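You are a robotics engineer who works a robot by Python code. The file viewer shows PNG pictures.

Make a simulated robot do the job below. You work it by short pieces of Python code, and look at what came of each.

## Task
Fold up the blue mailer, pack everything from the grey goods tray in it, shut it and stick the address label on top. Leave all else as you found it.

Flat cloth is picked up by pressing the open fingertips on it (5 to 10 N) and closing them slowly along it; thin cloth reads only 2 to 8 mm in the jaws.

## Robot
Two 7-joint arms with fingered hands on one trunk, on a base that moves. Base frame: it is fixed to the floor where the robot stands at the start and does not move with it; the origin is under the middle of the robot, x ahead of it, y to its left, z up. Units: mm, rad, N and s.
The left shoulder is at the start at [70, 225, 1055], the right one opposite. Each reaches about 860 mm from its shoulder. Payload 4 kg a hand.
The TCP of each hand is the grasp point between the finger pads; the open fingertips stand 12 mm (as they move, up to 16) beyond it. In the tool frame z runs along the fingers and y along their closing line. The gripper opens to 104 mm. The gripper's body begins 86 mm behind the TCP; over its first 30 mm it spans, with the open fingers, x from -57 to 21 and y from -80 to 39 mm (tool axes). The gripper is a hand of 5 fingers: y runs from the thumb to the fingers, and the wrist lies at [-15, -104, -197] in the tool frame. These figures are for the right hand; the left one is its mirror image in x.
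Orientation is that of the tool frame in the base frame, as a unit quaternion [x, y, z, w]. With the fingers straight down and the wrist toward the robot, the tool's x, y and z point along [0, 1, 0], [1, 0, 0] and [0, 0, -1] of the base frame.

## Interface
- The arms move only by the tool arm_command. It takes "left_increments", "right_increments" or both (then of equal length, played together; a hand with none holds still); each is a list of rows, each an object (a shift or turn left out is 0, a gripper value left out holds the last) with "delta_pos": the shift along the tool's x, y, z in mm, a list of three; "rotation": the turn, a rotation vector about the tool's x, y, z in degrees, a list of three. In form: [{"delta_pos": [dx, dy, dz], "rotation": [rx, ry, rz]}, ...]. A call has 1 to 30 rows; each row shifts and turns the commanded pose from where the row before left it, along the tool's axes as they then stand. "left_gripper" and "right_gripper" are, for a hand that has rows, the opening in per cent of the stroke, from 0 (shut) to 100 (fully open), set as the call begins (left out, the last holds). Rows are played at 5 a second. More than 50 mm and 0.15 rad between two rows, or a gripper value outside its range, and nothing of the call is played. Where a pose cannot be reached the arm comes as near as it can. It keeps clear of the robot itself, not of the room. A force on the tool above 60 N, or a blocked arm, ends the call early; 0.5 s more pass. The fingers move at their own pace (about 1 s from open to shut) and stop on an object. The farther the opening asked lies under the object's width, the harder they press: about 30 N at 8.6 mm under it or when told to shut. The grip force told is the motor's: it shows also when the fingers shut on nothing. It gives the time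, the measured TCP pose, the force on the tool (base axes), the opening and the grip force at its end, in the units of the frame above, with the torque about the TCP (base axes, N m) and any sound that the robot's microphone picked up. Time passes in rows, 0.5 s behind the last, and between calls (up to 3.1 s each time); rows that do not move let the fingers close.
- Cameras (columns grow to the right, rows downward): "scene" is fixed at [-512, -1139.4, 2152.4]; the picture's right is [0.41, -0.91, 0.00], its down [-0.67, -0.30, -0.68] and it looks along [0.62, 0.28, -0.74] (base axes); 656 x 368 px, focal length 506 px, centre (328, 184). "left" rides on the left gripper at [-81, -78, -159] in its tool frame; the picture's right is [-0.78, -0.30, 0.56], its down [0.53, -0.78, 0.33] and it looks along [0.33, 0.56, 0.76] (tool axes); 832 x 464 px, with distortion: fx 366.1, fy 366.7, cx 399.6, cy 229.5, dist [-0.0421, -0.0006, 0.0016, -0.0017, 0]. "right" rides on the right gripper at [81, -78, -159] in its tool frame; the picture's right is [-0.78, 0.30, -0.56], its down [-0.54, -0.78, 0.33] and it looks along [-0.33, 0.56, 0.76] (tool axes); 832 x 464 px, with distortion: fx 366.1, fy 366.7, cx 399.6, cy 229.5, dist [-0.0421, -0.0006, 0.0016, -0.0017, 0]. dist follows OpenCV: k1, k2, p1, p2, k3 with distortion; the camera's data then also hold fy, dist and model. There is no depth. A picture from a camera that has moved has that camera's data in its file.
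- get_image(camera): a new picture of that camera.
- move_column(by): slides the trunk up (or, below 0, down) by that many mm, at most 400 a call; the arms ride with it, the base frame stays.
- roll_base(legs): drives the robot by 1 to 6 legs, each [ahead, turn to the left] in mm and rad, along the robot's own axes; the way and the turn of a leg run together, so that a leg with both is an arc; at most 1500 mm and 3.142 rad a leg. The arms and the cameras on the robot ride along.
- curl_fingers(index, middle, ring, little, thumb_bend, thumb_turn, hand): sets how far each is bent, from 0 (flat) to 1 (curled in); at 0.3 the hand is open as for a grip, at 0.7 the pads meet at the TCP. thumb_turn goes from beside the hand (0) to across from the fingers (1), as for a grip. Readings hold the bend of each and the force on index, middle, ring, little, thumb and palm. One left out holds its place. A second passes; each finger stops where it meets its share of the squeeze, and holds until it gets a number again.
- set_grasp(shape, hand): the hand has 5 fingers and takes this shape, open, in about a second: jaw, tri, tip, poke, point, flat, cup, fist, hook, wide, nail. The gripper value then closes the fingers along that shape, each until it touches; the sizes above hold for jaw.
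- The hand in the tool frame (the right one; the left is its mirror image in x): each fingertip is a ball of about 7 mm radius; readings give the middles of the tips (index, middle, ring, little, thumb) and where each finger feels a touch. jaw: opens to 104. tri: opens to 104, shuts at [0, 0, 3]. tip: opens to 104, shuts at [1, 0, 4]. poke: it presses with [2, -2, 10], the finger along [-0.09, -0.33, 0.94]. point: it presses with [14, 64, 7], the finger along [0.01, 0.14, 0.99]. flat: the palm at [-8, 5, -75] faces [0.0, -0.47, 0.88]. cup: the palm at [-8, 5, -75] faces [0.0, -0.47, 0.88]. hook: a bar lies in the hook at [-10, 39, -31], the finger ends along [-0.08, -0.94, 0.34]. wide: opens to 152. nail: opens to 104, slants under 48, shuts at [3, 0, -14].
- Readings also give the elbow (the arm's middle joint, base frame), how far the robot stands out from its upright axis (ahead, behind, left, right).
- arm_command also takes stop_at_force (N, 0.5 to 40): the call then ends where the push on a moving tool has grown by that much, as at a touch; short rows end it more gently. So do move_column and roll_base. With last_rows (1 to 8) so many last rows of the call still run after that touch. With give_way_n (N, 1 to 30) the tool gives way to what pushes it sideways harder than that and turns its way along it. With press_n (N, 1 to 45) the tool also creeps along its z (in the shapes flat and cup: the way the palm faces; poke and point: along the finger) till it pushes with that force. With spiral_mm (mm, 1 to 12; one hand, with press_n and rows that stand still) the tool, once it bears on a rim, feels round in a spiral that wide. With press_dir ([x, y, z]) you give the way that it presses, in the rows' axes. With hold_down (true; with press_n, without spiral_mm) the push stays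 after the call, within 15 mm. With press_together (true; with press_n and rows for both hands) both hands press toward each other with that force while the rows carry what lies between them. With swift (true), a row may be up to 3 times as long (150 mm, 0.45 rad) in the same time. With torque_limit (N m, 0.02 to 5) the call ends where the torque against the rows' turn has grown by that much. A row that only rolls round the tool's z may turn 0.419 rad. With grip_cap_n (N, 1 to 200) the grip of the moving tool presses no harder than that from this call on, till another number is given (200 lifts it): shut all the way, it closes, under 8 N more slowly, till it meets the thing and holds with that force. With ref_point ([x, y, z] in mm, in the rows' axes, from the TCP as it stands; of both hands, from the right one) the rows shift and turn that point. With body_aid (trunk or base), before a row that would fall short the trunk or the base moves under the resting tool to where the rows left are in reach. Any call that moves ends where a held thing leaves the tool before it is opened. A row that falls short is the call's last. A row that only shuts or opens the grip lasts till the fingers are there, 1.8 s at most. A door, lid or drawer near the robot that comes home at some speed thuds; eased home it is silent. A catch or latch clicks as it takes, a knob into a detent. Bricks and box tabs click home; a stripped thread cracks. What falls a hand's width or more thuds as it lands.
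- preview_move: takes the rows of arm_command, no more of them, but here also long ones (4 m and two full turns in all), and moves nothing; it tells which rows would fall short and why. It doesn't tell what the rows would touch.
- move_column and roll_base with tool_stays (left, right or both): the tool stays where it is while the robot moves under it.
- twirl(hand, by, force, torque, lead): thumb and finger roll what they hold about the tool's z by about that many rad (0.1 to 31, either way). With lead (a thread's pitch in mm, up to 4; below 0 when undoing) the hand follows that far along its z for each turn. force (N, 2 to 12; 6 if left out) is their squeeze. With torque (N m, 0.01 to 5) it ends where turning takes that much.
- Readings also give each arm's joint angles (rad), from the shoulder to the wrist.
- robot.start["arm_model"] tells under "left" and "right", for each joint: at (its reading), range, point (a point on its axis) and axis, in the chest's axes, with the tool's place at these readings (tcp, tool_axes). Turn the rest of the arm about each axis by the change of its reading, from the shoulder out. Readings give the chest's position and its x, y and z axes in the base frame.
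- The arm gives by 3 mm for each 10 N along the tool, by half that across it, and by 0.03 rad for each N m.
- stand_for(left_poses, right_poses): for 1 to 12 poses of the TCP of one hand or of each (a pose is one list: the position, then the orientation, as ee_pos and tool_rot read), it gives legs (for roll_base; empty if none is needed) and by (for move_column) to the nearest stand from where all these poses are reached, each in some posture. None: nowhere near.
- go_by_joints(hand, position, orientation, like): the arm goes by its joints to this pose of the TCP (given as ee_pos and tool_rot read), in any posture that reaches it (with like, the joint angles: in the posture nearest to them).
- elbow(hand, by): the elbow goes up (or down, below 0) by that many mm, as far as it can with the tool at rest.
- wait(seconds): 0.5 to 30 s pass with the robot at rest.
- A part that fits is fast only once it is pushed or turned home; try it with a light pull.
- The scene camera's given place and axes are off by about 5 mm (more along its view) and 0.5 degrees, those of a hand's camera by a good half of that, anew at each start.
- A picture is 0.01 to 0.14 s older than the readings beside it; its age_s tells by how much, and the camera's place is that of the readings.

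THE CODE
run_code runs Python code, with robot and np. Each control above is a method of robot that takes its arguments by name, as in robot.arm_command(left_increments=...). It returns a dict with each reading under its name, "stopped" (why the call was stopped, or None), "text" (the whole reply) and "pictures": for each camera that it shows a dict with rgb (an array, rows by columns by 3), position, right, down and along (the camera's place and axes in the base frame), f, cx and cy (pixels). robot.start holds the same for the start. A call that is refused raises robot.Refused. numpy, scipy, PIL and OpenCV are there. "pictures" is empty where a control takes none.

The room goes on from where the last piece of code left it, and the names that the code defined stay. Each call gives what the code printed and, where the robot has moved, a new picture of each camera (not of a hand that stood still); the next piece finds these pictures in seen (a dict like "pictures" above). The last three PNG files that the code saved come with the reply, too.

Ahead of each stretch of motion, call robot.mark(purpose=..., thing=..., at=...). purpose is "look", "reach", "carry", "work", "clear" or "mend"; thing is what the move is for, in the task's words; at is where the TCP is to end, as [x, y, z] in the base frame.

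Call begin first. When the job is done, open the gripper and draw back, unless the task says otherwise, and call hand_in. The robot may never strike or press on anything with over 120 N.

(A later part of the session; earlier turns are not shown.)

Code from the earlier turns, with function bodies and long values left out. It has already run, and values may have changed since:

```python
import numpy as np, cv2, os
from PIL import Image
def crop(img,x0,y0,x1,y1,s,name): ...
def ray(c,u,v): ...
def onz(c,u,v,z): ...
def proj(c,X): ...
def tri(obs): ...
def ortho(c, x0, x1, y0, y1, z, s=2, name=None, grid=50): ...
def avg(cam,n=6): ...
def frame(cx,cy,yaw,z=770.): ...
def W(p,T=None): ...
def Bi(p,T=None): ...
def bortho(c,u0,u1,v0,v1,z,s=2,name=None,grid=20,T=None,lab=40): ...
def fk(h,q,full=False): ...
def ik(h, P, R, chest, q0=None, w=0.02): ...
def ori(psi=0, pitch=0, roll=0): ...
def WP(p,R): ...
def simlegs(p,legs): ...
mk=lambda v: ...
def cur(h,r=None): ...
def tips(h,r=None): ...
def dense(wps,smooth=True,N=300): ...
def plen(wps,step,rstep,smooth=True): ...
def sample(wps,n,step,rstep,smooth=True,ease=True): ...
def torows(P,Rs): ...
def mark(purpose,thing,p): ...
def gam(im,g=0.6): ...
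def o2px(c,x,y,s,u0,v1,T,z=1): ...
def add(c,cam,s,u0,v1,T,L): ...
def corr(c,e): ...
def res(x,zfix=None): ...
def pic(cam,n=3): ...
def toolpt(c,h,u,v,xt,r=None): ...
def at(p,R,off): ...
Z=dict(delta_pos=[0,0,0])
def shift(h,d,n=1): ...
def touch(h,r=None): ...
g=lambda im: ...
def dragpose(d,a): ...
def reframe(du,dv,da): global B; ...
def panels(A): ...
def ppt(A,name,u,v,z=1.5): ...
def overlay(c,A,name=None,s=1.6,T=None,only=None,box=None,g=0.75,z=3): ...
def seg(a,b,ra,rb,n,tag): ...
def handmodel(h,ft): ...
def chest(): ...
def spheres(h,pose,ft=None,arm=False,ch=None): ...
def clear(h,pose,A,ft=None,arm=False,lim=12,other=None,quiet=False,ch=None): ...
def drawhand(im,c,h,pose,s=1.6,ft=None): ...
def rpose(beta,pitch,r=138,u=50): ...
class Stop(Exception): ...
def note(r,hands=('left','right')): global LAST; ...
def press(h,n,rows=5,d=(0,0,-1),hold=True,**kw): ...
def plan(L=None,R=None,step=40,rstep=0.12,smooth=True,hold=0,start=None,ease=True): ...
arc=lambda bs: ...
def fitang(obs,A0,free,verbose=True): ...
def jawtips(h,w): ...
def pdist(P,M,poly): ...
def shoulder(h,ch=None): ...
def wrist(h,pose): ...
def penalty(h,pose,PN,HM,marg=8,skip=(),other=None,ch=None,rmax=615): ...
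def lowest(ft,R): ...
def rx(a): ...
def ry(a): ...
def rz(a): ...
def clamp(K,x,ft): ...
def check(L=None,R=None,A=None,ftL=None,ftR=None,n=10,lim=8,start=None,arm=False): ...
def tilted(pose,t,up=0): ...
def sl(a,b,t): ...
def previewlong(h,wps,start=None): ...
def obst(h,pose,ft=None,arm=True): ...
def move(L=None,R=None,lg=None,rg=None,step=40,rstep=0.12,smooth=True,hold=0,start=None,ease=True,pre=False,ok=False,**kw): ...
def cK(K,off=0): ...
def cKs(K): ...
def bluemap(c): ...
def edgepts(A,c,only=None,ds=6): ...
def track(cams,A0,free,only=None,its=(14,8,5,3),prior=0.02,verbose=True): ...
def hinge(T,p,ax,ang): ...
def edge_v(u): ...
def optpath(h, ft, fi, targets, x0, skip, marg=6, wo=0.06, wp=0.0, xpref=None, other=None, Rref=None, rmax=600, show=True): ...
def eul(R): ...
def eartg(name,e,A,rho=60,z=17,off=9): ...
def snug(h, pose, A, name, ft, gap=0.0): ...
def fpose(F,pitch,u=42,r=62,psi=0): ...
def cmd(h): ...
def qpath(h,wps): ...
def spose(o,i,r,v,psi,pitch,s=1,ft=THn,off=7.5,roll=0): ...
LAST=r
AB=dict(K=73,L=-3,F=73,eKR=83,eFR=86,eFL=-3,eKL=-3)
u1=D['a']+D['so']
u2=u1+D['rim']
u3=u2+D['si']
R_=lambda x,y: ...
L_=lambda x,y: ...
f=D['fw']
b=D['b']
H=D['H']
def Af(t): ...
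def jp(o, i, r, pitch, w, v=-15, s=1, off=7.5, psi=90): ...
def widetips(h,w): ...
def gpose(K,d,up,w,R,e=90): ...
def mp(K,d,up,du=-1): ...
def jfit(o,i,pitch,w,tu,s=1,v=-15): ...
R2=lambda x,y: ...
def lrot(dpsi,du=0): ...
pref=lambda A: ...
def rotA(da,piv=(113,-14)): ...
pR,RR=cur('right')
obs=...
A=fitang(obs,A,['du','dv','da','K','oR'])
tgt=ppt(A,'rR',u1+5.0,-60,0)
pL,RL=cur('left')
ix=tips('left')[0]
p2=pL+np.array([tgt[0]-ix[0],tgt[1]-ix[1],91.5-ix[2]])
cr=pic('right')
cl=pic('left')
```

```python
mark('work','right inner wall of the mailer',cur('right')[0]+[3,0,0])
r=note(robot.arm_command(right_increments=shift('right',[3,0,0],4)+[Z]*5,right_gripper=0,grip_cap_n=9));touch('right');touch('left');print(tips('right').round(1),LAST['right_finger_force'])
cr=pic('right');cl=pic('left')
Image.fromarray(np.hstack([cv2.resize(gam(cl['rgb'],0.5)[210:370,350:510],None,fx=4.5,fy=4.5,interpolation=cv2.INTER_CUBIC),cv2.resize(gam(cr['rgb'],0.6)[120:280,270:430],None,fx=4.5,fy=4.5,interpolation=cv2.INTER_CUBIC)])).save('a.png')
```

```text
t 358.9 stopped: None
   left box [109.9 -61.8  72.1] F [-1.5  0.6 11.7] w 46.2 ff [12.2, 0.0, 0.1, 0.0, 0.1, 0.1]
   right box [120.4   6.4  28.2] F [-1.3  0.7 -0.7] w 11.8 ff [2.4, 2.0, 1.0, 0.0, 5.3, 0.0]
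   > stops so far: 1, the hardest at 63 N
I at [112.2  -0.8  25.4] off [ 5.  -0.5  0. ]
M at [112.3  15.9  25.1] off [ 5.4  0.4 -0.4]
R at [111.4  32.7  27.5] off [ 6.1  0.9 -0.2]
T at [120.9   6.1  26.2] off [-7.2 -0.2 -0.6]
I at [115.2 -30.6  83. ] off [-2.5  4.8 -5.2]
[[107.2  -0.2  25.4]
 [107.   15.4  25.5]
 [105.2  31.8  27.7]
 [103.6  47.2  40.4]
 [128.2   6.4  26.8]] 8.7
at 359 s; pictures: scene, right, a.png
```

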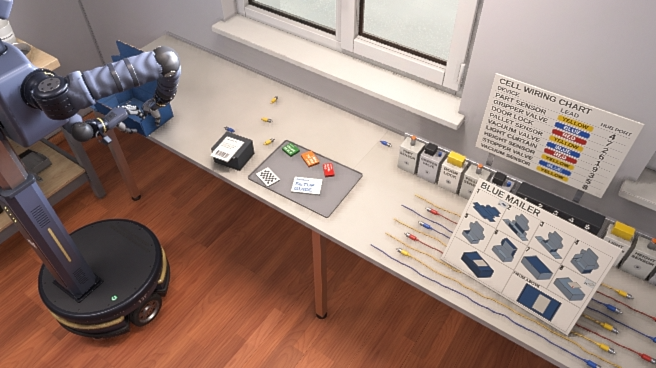

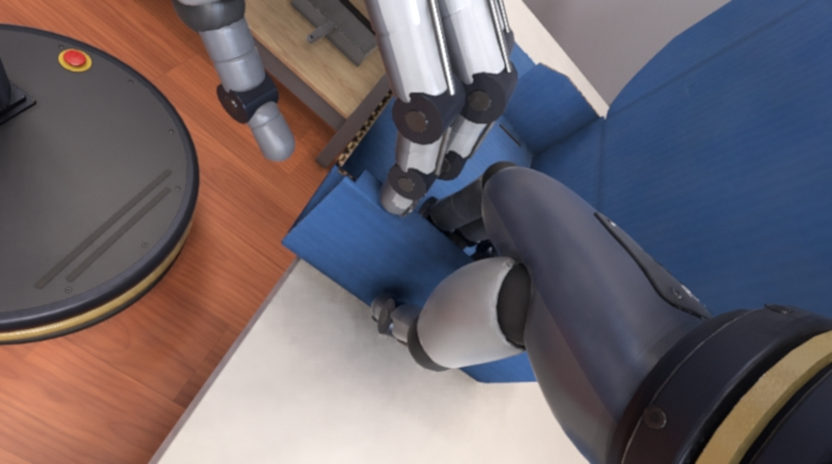

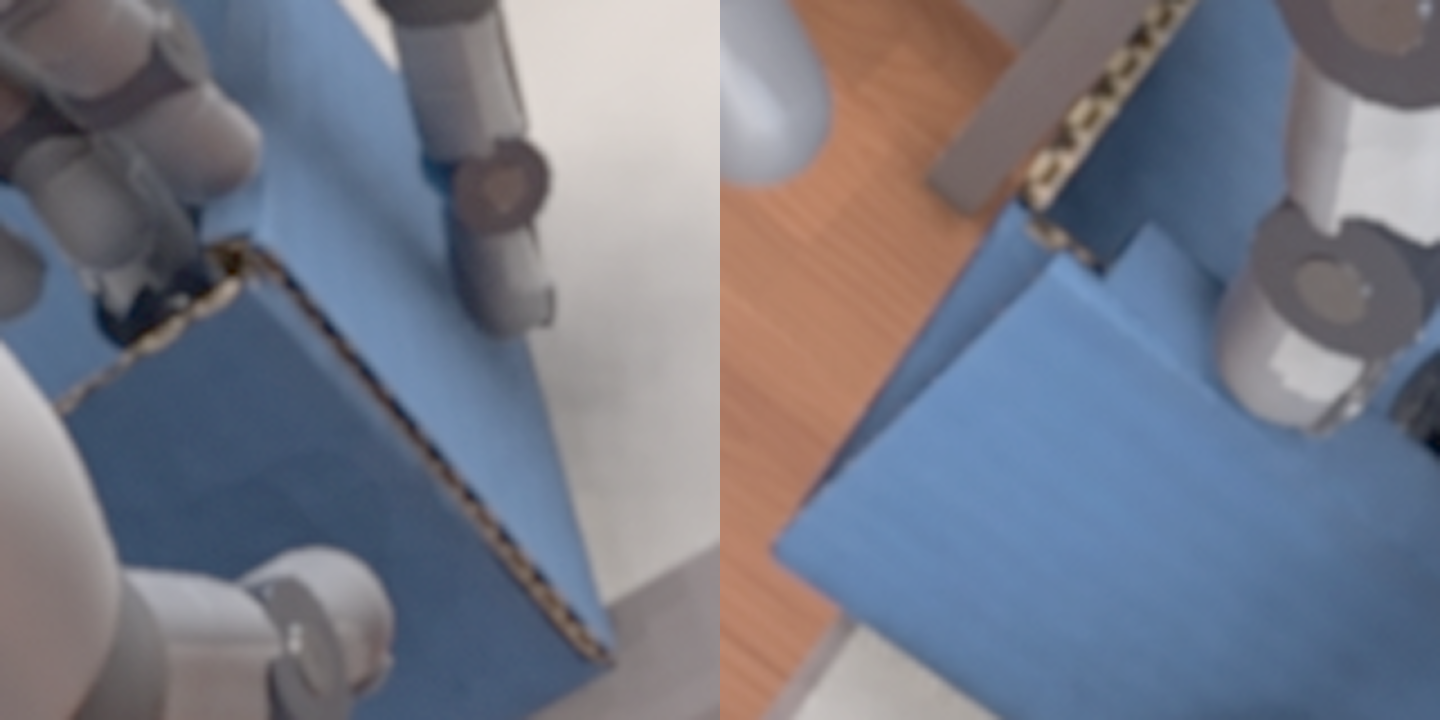

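```python
RL=cur('left')[1]
r=note(robot.arm_command(left_increments=shift('left',[-1.5,0,0],2)+[Z]*6,press_n=30,press_dir=[float(x) for x in RL.T@[0,0,-1]],hold_down=True));touch('right');touch('left');print(tips('left').round(1))
cr=pic('right');cl=pic('left')
Image.fromarray(np.hstack([cv2.resize(gam(cl['rgb'],0.5)[210:370,350:510],None,fx=4.5,fy=4.5,interpolation=cv2.INTER_CUBIC),cv2.resize(gam(cr['rgb'],0.6)[120:280,270:430],None,fx=4.5,fy=4.5,interpolation=cv2.INTER_CUBIC)])).save('a.png')
```

```text
t 361.0 stopped: None
   left box [111.7 -64.4  66.3] F [-2.5 -3.9 29.9] w 48.1 ff [30.2, 0.1, 0.0, 0.1, 0.0, 0.0]
   right box [120.3   7.   27.7] F [0.6 3.5 0.4] w 10.8 ff [2.1, 2.6, 0.7, 0.0, 6.2, 0.0]
   > heard: click, click
   > stops so far: 1, the hardest at 63 N
I at [112.3   0.7  25.1] off [5.2 0.3 0.2]
M at [112.3  18.7  23.2] off [ 5.9  1.9 -1.3]
R at [111.   33.5  27.9] off [6.3 0.7 0.2]
T at [121.    7.1  26. ] off [-7.1  0.2 -0.3]
I at [117.7 -31.   80.5] off [-2.3  5.3 -5.4]
[[119.9 -36.3  85.9]
 [101.9 -37.5  81.7]
 [ 85.9 -39.8  85. ]
 [ 68.9 -44.9  95. ]
 [111.1 -86.4  44.2]]
at 361 s; pictures: scene, left, a.png
```

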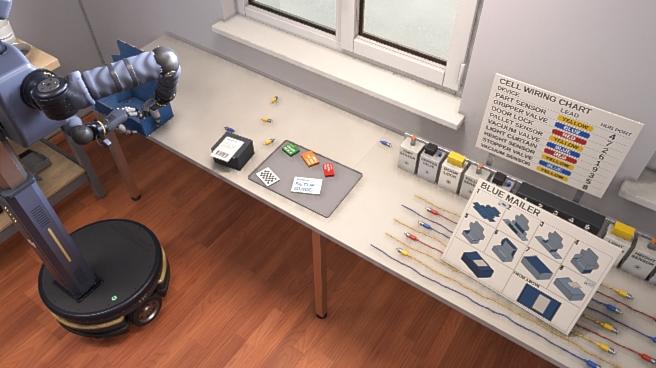

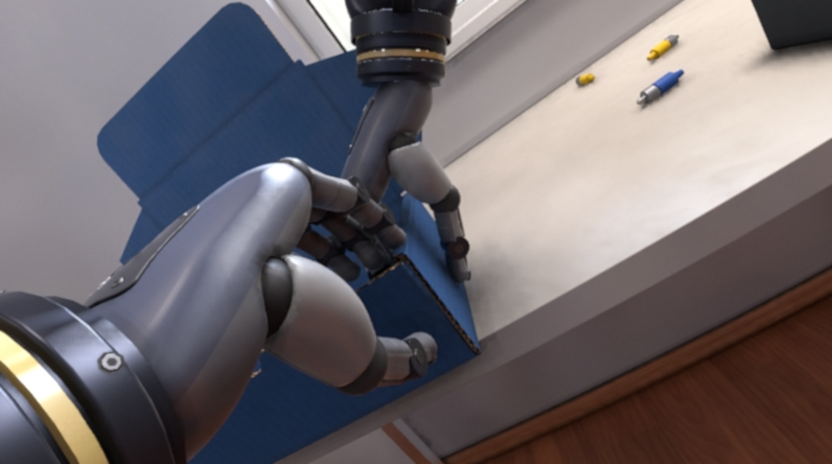

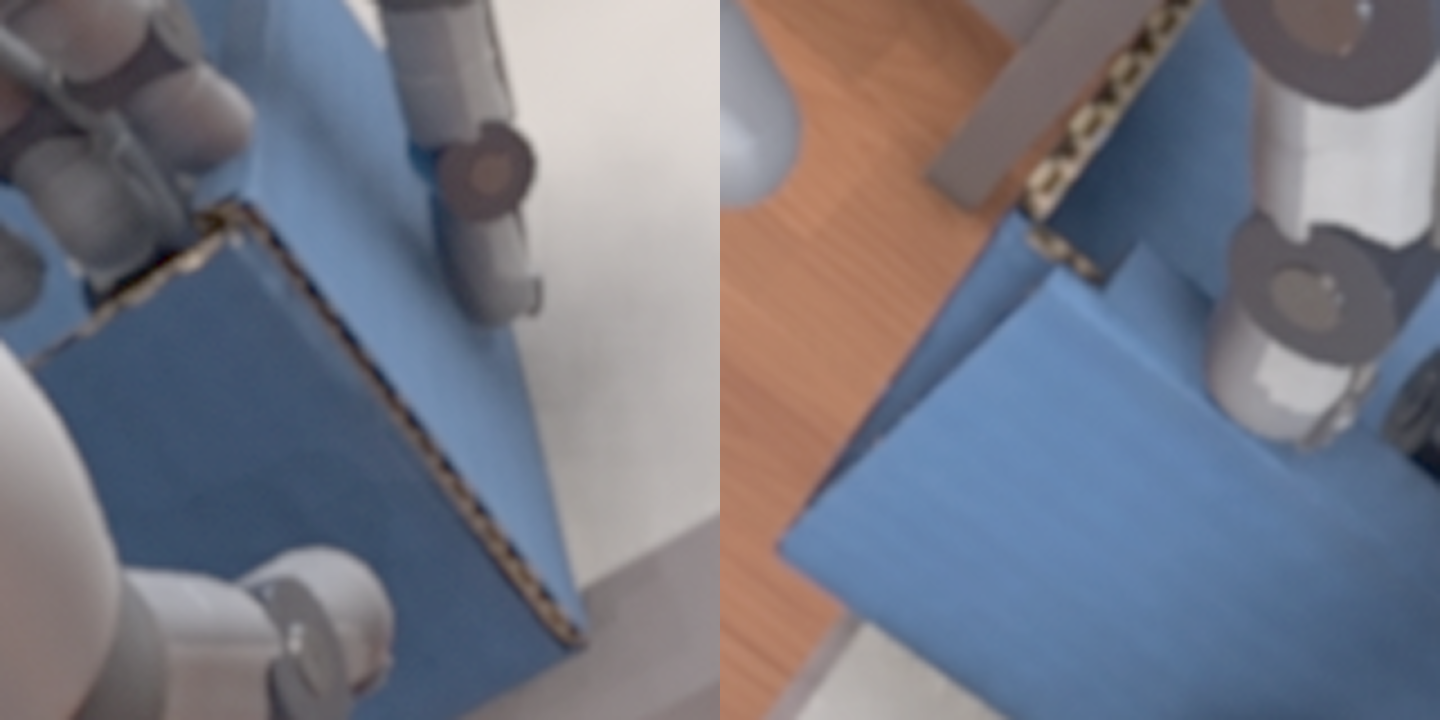

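```python
AB.update(F=85,K=88,eKL=80,eFL=5,oR=90,iR=180,L=0)
Lw=[(np.array([104,-72,98.]),ori(-6,34)),(np.array([30,-85,122.]),ori(-14,28,-2)),(np.array([-75,-82,116.]),ori(-24,25,-4)),(np.array([-138,-76,92.]),ori(-30,24,-4))]
Rw=[(np.array([120,4,29.]),ori(97,0)),(np.array([119.5,-13,29.]),ori(97,0))]
ftL=widetips('left',100)
check(L=Lw,R=Rw,A=lambda t:{**AB,'du':5*(1-t),'dv':26*(1-t),'da':-1.3+4*t},ftL=ftL,n=8,lim=10)
if move(L=Lw,R=Rw,pre=True):
    mark('reach','front left ear of the mailer',Lw[-1][0])
    r=move(L=Lw,R=Rw,lg=66,rg=0,step=34,grip_cap_n=14);touch('right')
cr=pic('right');cl=pic('left')
A={**AB,'da':2.5}
overlay(cl,A,'c.png',s=1.5);overlay(cr,A,'b.png',s=1.5)
```

```text
1 left [107. -70.  93.] Mtip/other:-16 Itip/other:-15 I/other:-10 M/other:-9 Rtip/other:-8 R/other:-1
1 right [120.   5.  29.] palm/other:-16 I/other:-8 Ttip/oR:-4 Ttip/eFR:-2 Itip/iR:1 T/oR:1
2 left [ 83. -78. 111.] Itip/other:-2 Mtip/other:2 I/other:6 M/other:10
2 right [120.   3.  29.] Ttip/oR:-4 palm/other:-2 Ttip/eFR:-1 Itip/iR:1 Mtip/iR:2 T/oR:2
3 right [120.   0.  29.] Ttip/oR:-4 Ttip/eFR:-1 Itip/iR:0 Mtip/iR:1 T/oR:2 Ltip/iR:3
4 right [120.  -3.  29.] Ttip/oR:-3 Ttip/eFR:-1 Itip/iR:0 Mtip/iR:1 Ltip/iR:2 Rtip/iR:2
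5 right [120.  -6.  29.] Ttip/oR:-3 Ttip/eFR:-0 Itip/iR:-0 Mtip/iR:0 Ltip/iR:1 Rtip/iR:2
6 right [120.  -8.  29.] Ttip/oR:-2 Itip/iR:-1 Mtip/iR:-0 Ttip/eFR:0 Ltip/iR:0 Rtip/iR:1
7 right [120. -11.  29.] Ttip/oR:-2 Itip/iR:-1 Mtip/iR:-1 Ltip/iR:-0 Rtip/iR:0 Ttip/eFR:1
8 right [119. -13.  29.] Ttip/oR:-1 Itip/iR:-1 Mtip/iR:-1 Ltip/iR:-1 Rtip/iR:-0 Ttip/eFR:1
8 rows: ["left hand would fall short: row 3, 4 (row 3: the arm would meet the robot's body; short by 5.0 mm and 0.017 rad; another posture of the arm reaches the last pose; with body_aid the robot looks for a place from which the rows are in reach)"]
at 361 s; pictures: scene, c.png, b.png
```

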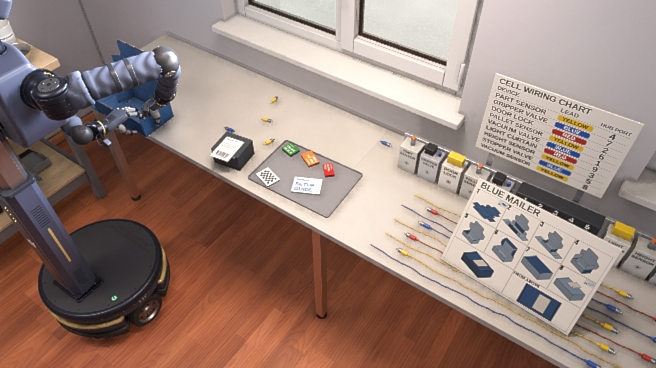

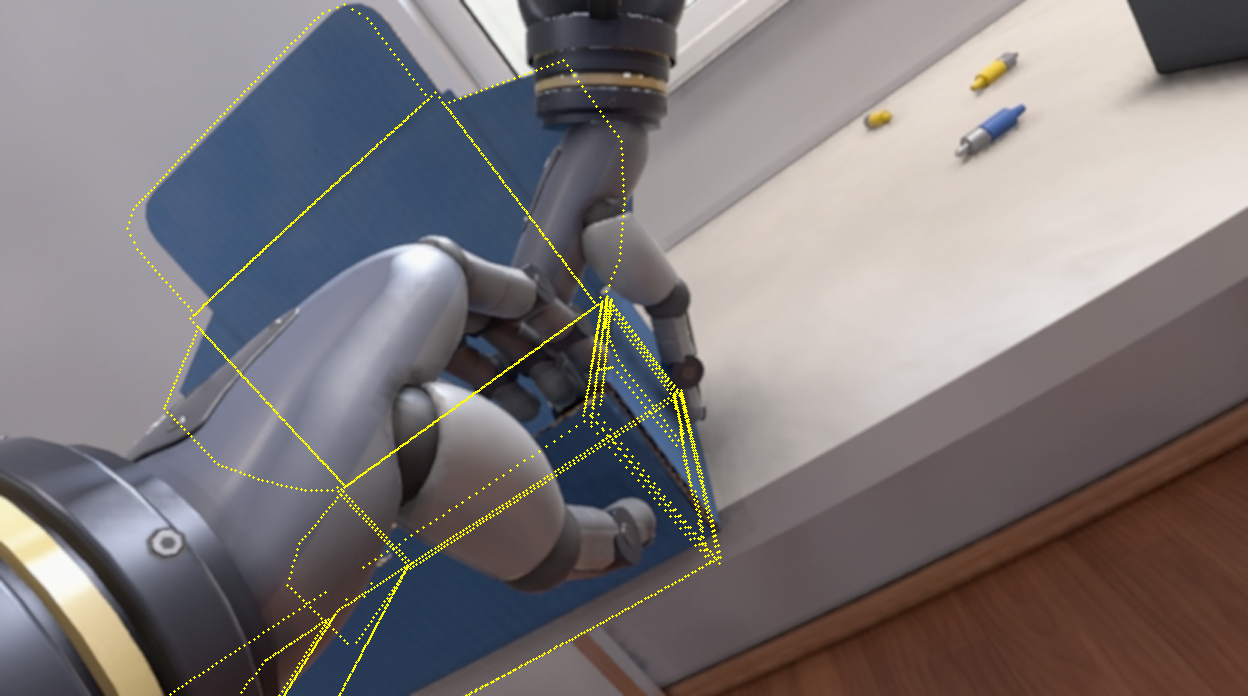

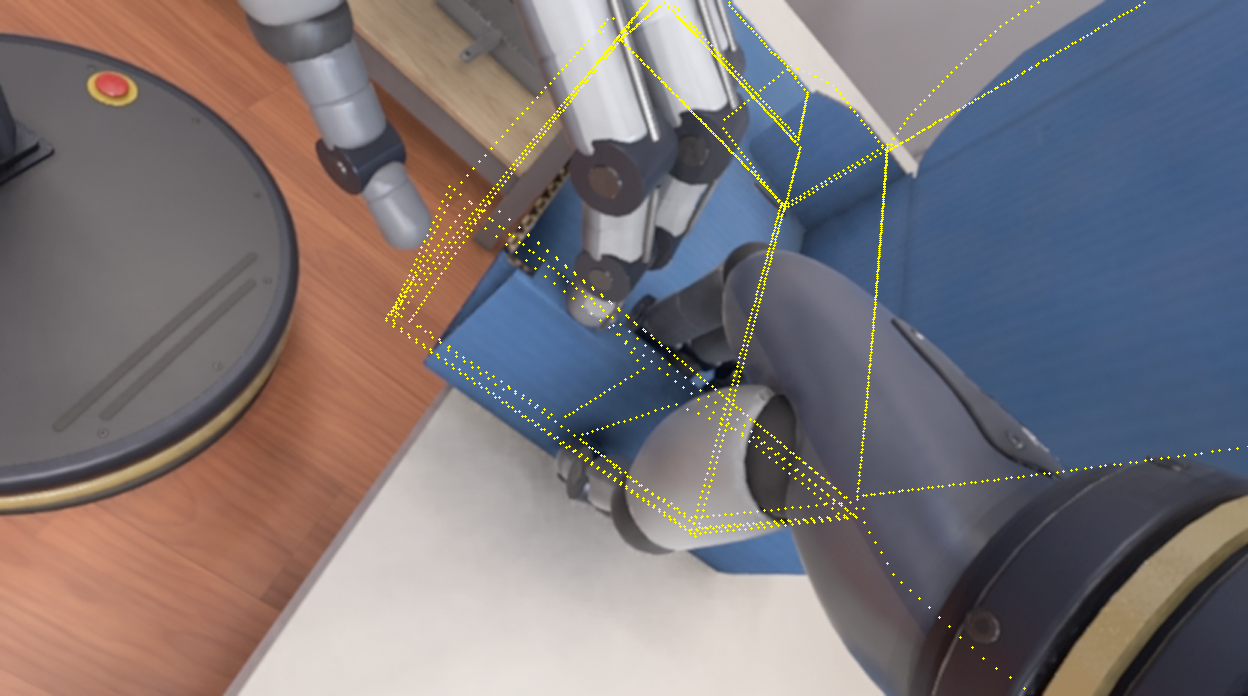

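```python
Lw1=[(np.array([106,-70,96.]),ori(-7,34)),(np.array([60,-66,122.]),ori(-18,27,-2)),(np.array([5,-56,126.]),ori(-27,23,-4))]
Lw2=[(np.array([-70,-54,118.]),ori(-32,22,-4)),(np.array([-138,-70,94.]),ori(-32,23,-4))]
check(L=Lw1,A={**AB,'du':5,'dv':26,'da':-1.3},ftL=widetips('left',46),n=6,lim=6)
if move(L=Lw1+Lw2,pre=True):
    mark('reach','front left ear of the mailer',Lw2[-1][0])
    r=move(L=Lw1,lg=30,step=36,ease=False)
    r=move(L=Lw2,R=Rw,lg=66,rg=0,step=26,grip_cap_n=14);touch('right')
cr=pic('right');cl=pic('left')
A={**AB,'da':2.5}
overlay(cl,A,'c.png',s=1.5);overlay(cr,A,'b.png',s=1.5)
```

```text
1 left [109. -69.  86.] M/other:1 Mtip/other:5
2 left [101. -70. 103.] M/other:3 Mtip/other:4
9 rows: ['every row is in reach']
t 362.7 stopped: None
   left box [  2.3 -58.3 126.8] F [-0.1  1.  -0.4] w 45.3 ff [0.0, 0.1, 0.1, 0.0, 0.0, 0.1]
   right box [120.8   6.2  27.2] F [0.6 0.3 0. ] w 11.5 ff [3.0, 2.9, 0.3, 0.0, 6.0, 0.1]
   > stops so far: 1, the hardest at 63 N
t 364.4 stopped: None
   left box [-138.5  -70.7   93.8] F [-0.6 -0.8 -0.7] w 100.6 ff [0.0, 0.1, 0.0, 0.0, 0.1, 0.0]
   right box [118.6 -10.6  28.9] F [-0.5  0.5 -0.1] w 10.3 ff [6.2, 4.0, 0.2, 0.1, 10.4, 0.1]
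   > stops so far: 1, the hardest at 63 N
I at [108.2 -18.8  24.8] off [ 3.6  0.1 -0.4]
M at [110.4  -2.6  26.2] off [ 5.4 -1.   1. ]
T at [118.5 -11.6  28.1] off [-5.1  0.4  0. ]
at 364 s; pictures: scene, right, left, c.png, b.png
```

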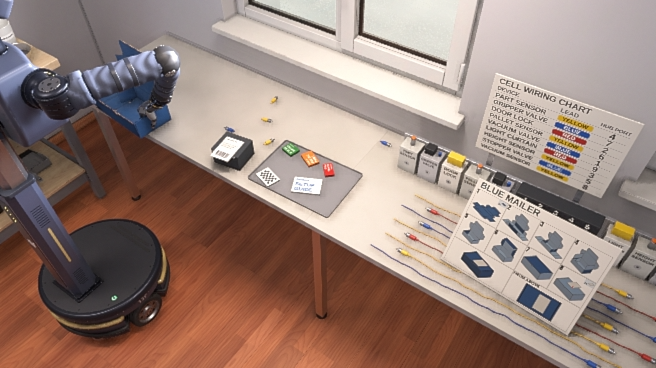

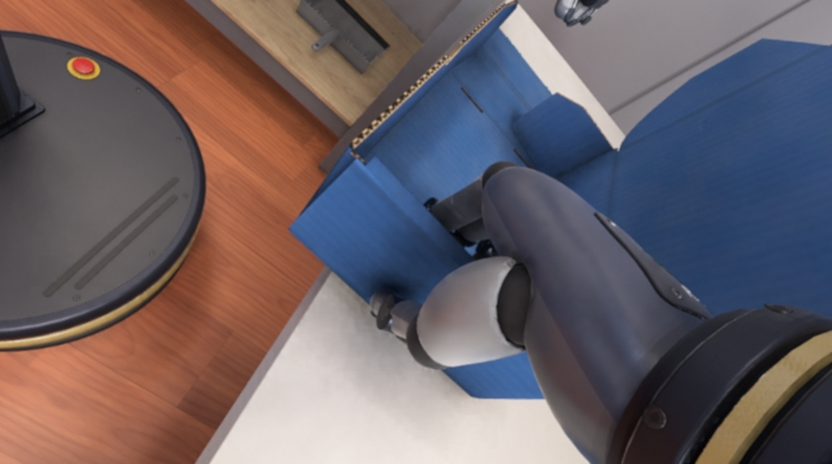

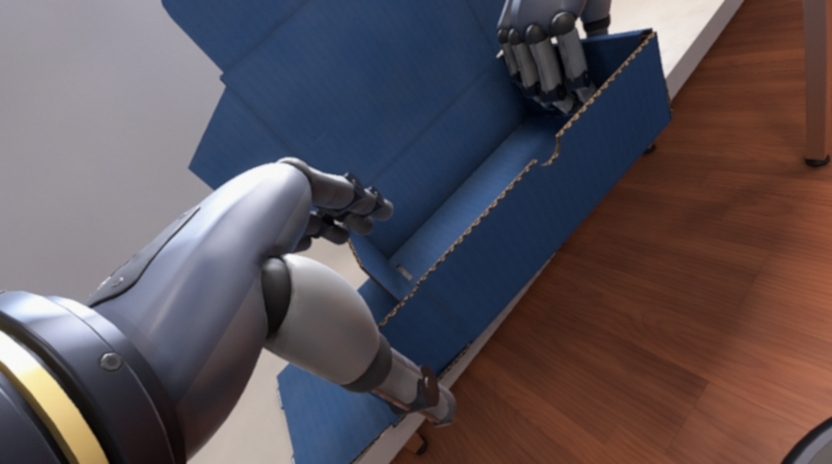

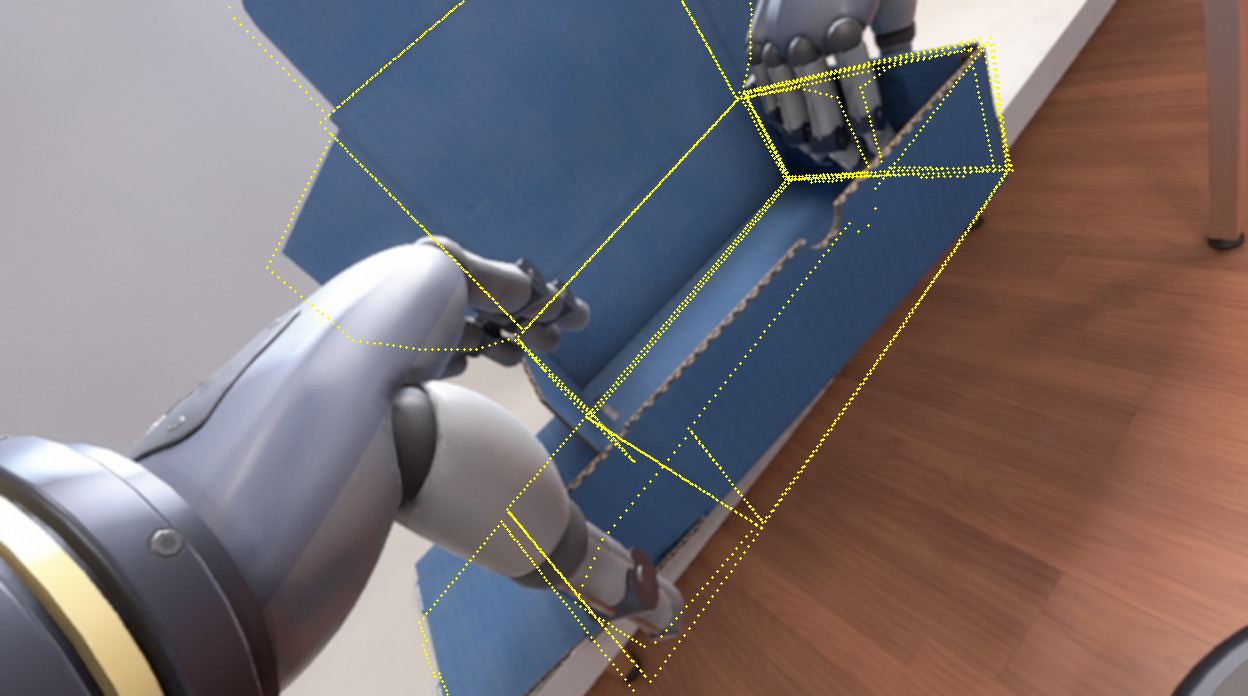

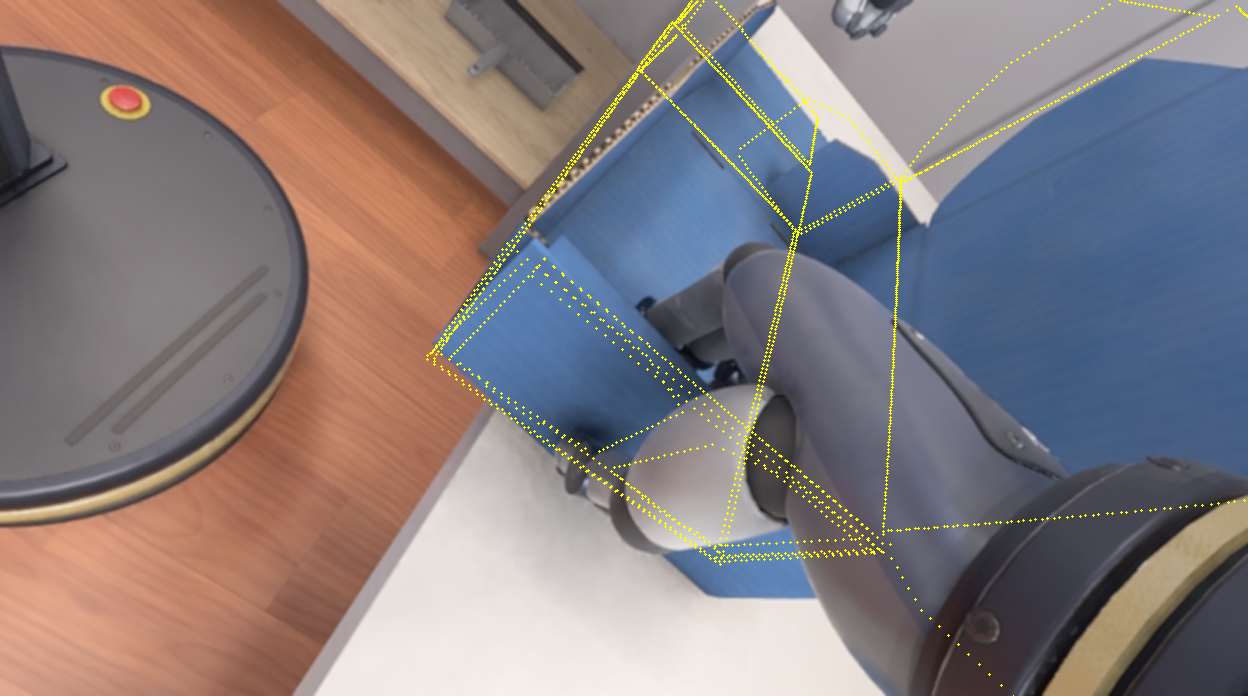

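```python
obs=[(cr,('oR',119.3,-76.8,0),(289,230)),(cr,('K',-f,b+H,1.5),(620,149)),(cr,('oR',119.3,76.8,0),(471,398)),(cr,('oR',u1,-76.8,0),(357,159)),(cr,('base',-113,-53.5,3),(461,86)),(cr,('base',-113,-26.5,3),(483,112)),
     (cl,('oR',119.3,-76.8,0),(671,116)),(cl,('oR',u1,-76.8,0),(655,30)),(cl,('L',-109.3,b+H+148.6,3),(220,75)),(cl,('F',-10.5,-b-H,1.5),(534,160)),(cl,('F',10.5,-b-H,1.5),(558,135)),(cl,('iL',-u3,70,1.5),(277,375))]
A=fitang(obs,{**AB,'da':-5,'dv':15},['du','dv','da','K','F','L'])
A=track([cl,cr],A,['eKL','eFL'],only=['eKL','eFL'])
overlay(cl,A,'c.png',s=1.5)
print(ppt(A,'iL',-263,-70),edge_v(-263),ppt(A,'base',116,-17))
```

```text
{'du': 1.6, 'dv': 14.4, 'da': -5.1, 'K': 87.8, 'F': 86.1, 'L': 0.3} res [ 0.  -2.2 -0.4  0.2  0.4 -4.4 -1.2  2.2  3.3  0.9 -0.4 -3.7  1.2  1.9
 -4.2 -0.4  3.5 -0.3  1.8 -3.3 -0.9 -0.4  0.9 -1.7]
{'eKL': 86.2, 'eFL': -1.0} n [31, 22] med 1.15
[-266.58140098  -31.9436745     1.5       ] -46.569120045973726 [115.62956054 -12.84443655   1.5       ]
at 364 s; pictures: c.png
```

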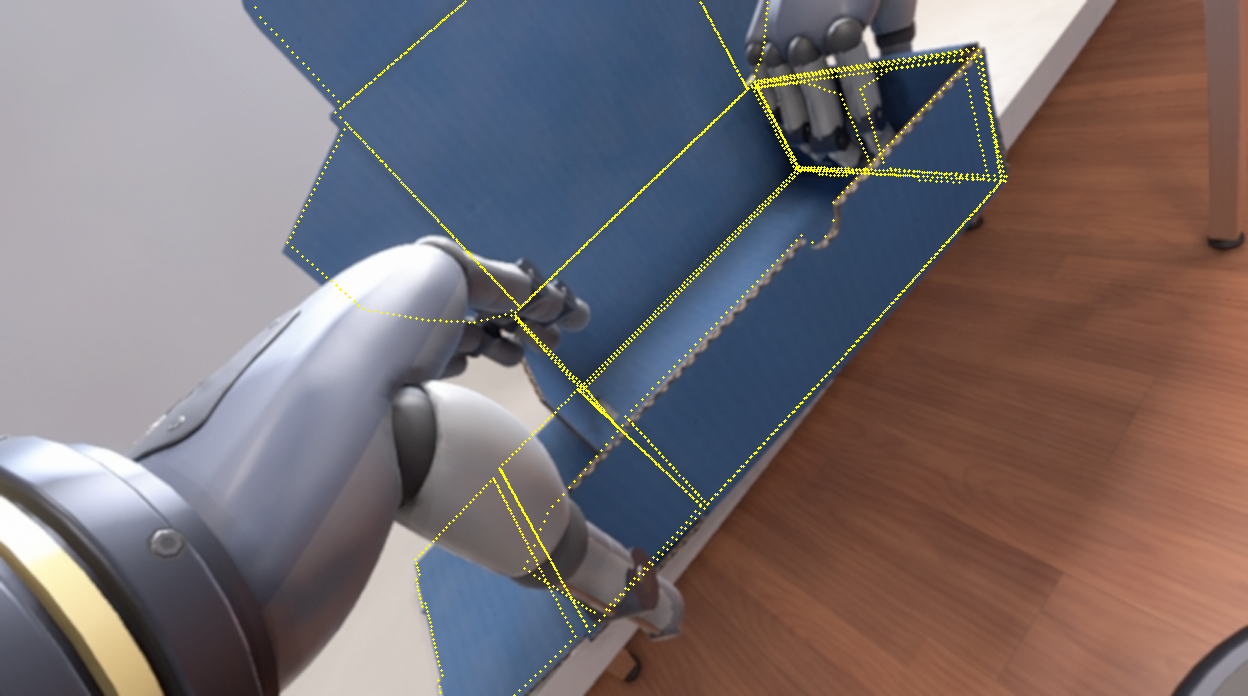

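```python
AB.update(F=86,K=88,eKL=68,eFL=-1,L=0)
def rotB(da):
    c_,s_=np.cos(np.radians(da)),np.sin(np.radians(da));d_=np.array([115.6,-12.8])-np.array([[c_,-s_],[s_,c_]])@np.array([116,-17])
    return {**AB,'da':da,'du':d_[0],'dv':d_[1]}
ft40=widetips('left',40)
wp=[(np.array([-142,-66,80.]),ori(-24,12,-14))]
for da,off in[(-5.1,14),(-1,7),(3.0,6)]:
    A=rotB(da);wp.append(at(ppt(A,'eFL',-135,-(b+56),1.5+1.5+off),ori(-12+da,0,-28),ft40[0]))
    clear('left',wp[-1],A,ft40,lim=8)
check(L=wp[:2],A=rotB(-5.1),ftL=ft40,n=5,lim=8)
if move(L=wp,pre=True):
    mark('mend','the mailer',wp[-1][0])
    r=move(L=wp,lg=26,step=14,rstep=0.1,grip_cap_n=200);touch('left');touch('right')
cr=pic('right');cl=pic('left')
A=rotB(2.5)
overlay(cl,A,'c.png',s=1.5);overlay(cr,A,'b.png',s=1.5)
```

```text
left [-154.  -62.   59.] Itip/eFL:7
left [-150.  -88.   58.] Itip/eFL:-0 Mtip/eFL:3 I/eFL:6 Rtip/eFL:7
left [-144. -107.   58.] Itip/eFL:-1 Mtip/eFL:2 I/eFL:5 Rtip/eFL:6
2 left [-141.  -67.   83.] Itip/F:7 Itip/eFL:8
3 left [-144.  -65.   75.] Itip/eFL:5 Itip/F:7
4 left [-149.  -63.   66.] Itip/eFL:7
5 left [-154.  -62.   59.] Itip/eFL:7
7 rows: ['every row is in reach']
t 366.9 stopped: None
   left box [-143.2 -105.9   57.7] F [-0.1  1.1  0.5] w 39.0 ff [0.3, 0.1, 0.0, 0.0, 0.0, 0.0]
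   right box [118.6 -10.9  28.8] F [-0.2 -0.  -1.1] w 10.9 ff [4.5, 5.2, 2.0, 0.1, 12.0, 0.1]
   > stops so far: 1, the hardest at 63 N
no touch
I at [111.1 -18.6  25.5] off [ 5.6 -0.3  0.1]
M at [109.2  -1.7  25.1] off [3.6 0.4 0.1]
R at [109.2  15.3  30. ] off [6.  0.6 0.3]
T at [119.8 -10.9  28.2] off [-5.6  0.5  0.5]
at 367 s; pictures: scene, left, c.png, b.png
```

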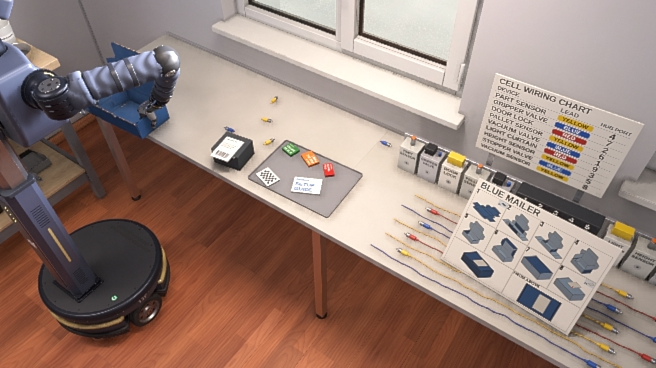

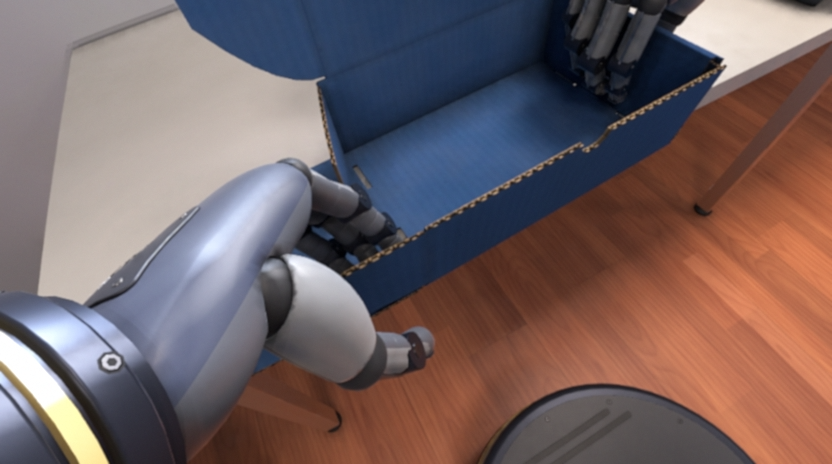

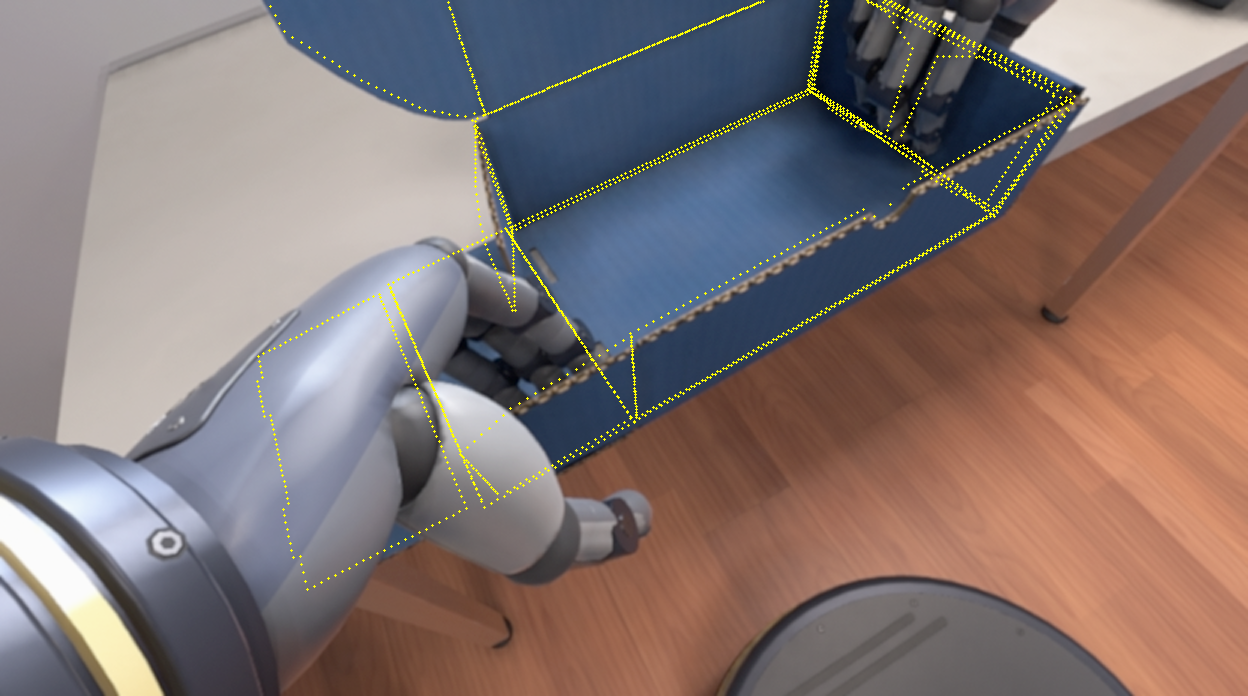

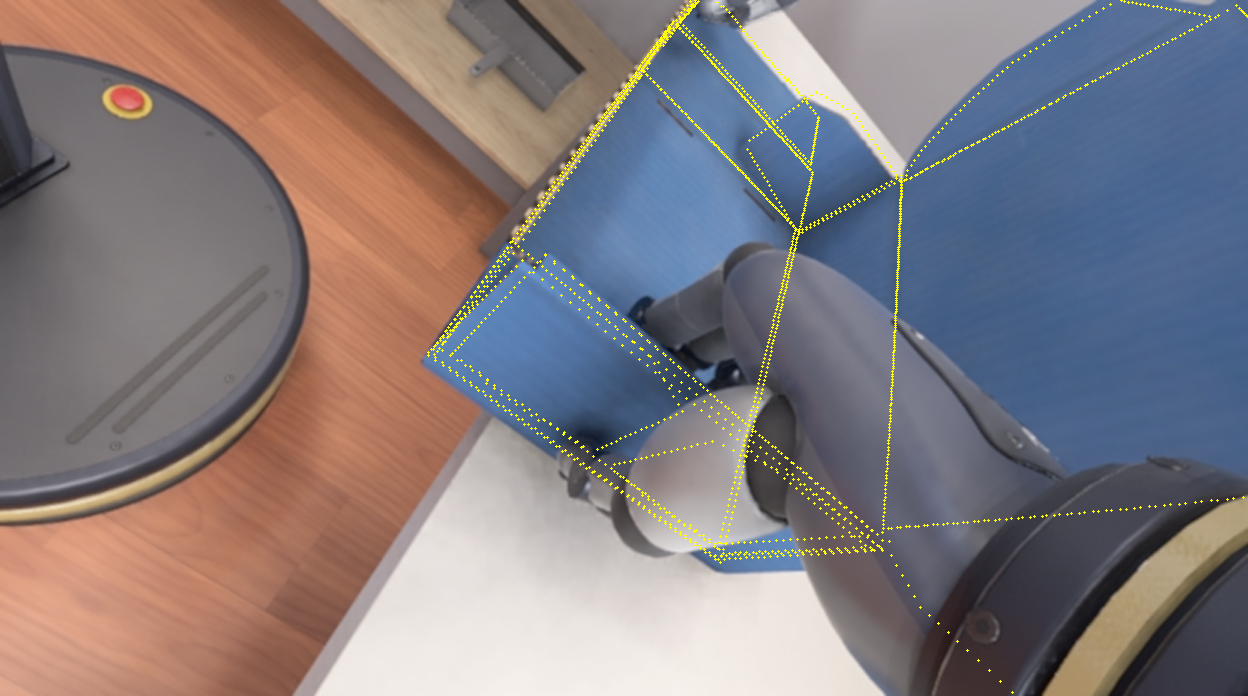

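```python
reframe(A['du']+1,A['dv'],2.5);AB.update(F=84.5,K=87,eKL=76,eFL=-3)
print([ (u_,round(edge_v(u_),1)) for u_ in(-270,-120,0,120)],cur('right')[0],eul(cur('right')[1]))
Rw=[(np.array([116,-15,60.]),ori(93,0)),(np.array([112,-11,100.]),ori(92,0)),(np.array([80,-3,100.]),ori(91,0)),(np.array([64,2,60.]),ori(90,0)),(np.array([64,2,22.]),ori(90,0))]
check(R=Rw,A=AB,ftR=jawtips('right',26),n=14,lim=5)
if move(R=Rw,pre=True):
    mark('work','holding the mailer',[64,2,15])
    r=move(R=Rw,rg=25,step=24,grip_cap_n=200)
    r=press('right',20,rows=6)
cr=pic('right');cl=pic('left')
overlay(cl,AB,'c.png',s=1.5);overlay(cr,AB,'b.png',s=1.5)
```

```text
frame [659.2 282.1 780. ] -8.45
[(-270, np.float64(-34.0)), (-120, np.float64(-39.1)), (0, np.float64(-43.2)), (120, np.float64(-47.3))] [118.04494656 -15.20352545  28.8       ] [95.  0. -0.]
10 right [65.  2. 71.] T/rR:3 T/iR:3
11 right [64.  2. 57.] T/rR:1 T/iR:1
12 right [64.  2. 44.] T/iR:-1 T/rR:-1 T/oR:4
13 right [64.  2. 32.] T/iR:-5 T/rR:-4 T/oR:1
14 right [64.  2. 22.] T/rR:-8 T/iR:-8 T/oR:-1 T/eKR:1 T/eFR:4
5 rows: ['every row is in reach']
t 369.1 stopped: None
   left box [-147.6  -98.7   57.6] F [ 0.7 -0.5 -0.2] w 38.7 ff [0.0, 0.0, 0.1, 0.0, 0.0, 0.0]
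   right box [64.6 -0.3 20.4] F [-0.4  0.2 -0.1] w 26.8 ff [0.0, 0.0, 0.0, 0.1, 0.3, 0.0]
   > stops so far: 1, the hardest at 63 N
t 370.8 stopped: None
   left box [-147.8 -100.    58.6] F [ 0.2  0.3 -0.3] w 38.7 ff [0.4, 0.0, 0.0, 0.1, 0.0, 0.0]
   right box [60.4 -0.6 13.9] F [-1.  -0.1 14.9] w 24.5 ff [9.0, 1.7, 0.0, 0.1, 4.8, 0.0]
   > stops so far: 1, the hardest at 63 N
I at [ 43.6 -10.7   3. ] off [ 0.5 -4.1 -7.8]
M at [45.3  6.9  3.4] off [ 2.7 -3.6 -7.3]
T at [76.  -4.5  3.3] off [ 2.1 -4.7 -9.6]
at 371 s; pictures: scene, right, c.png, b.png
```

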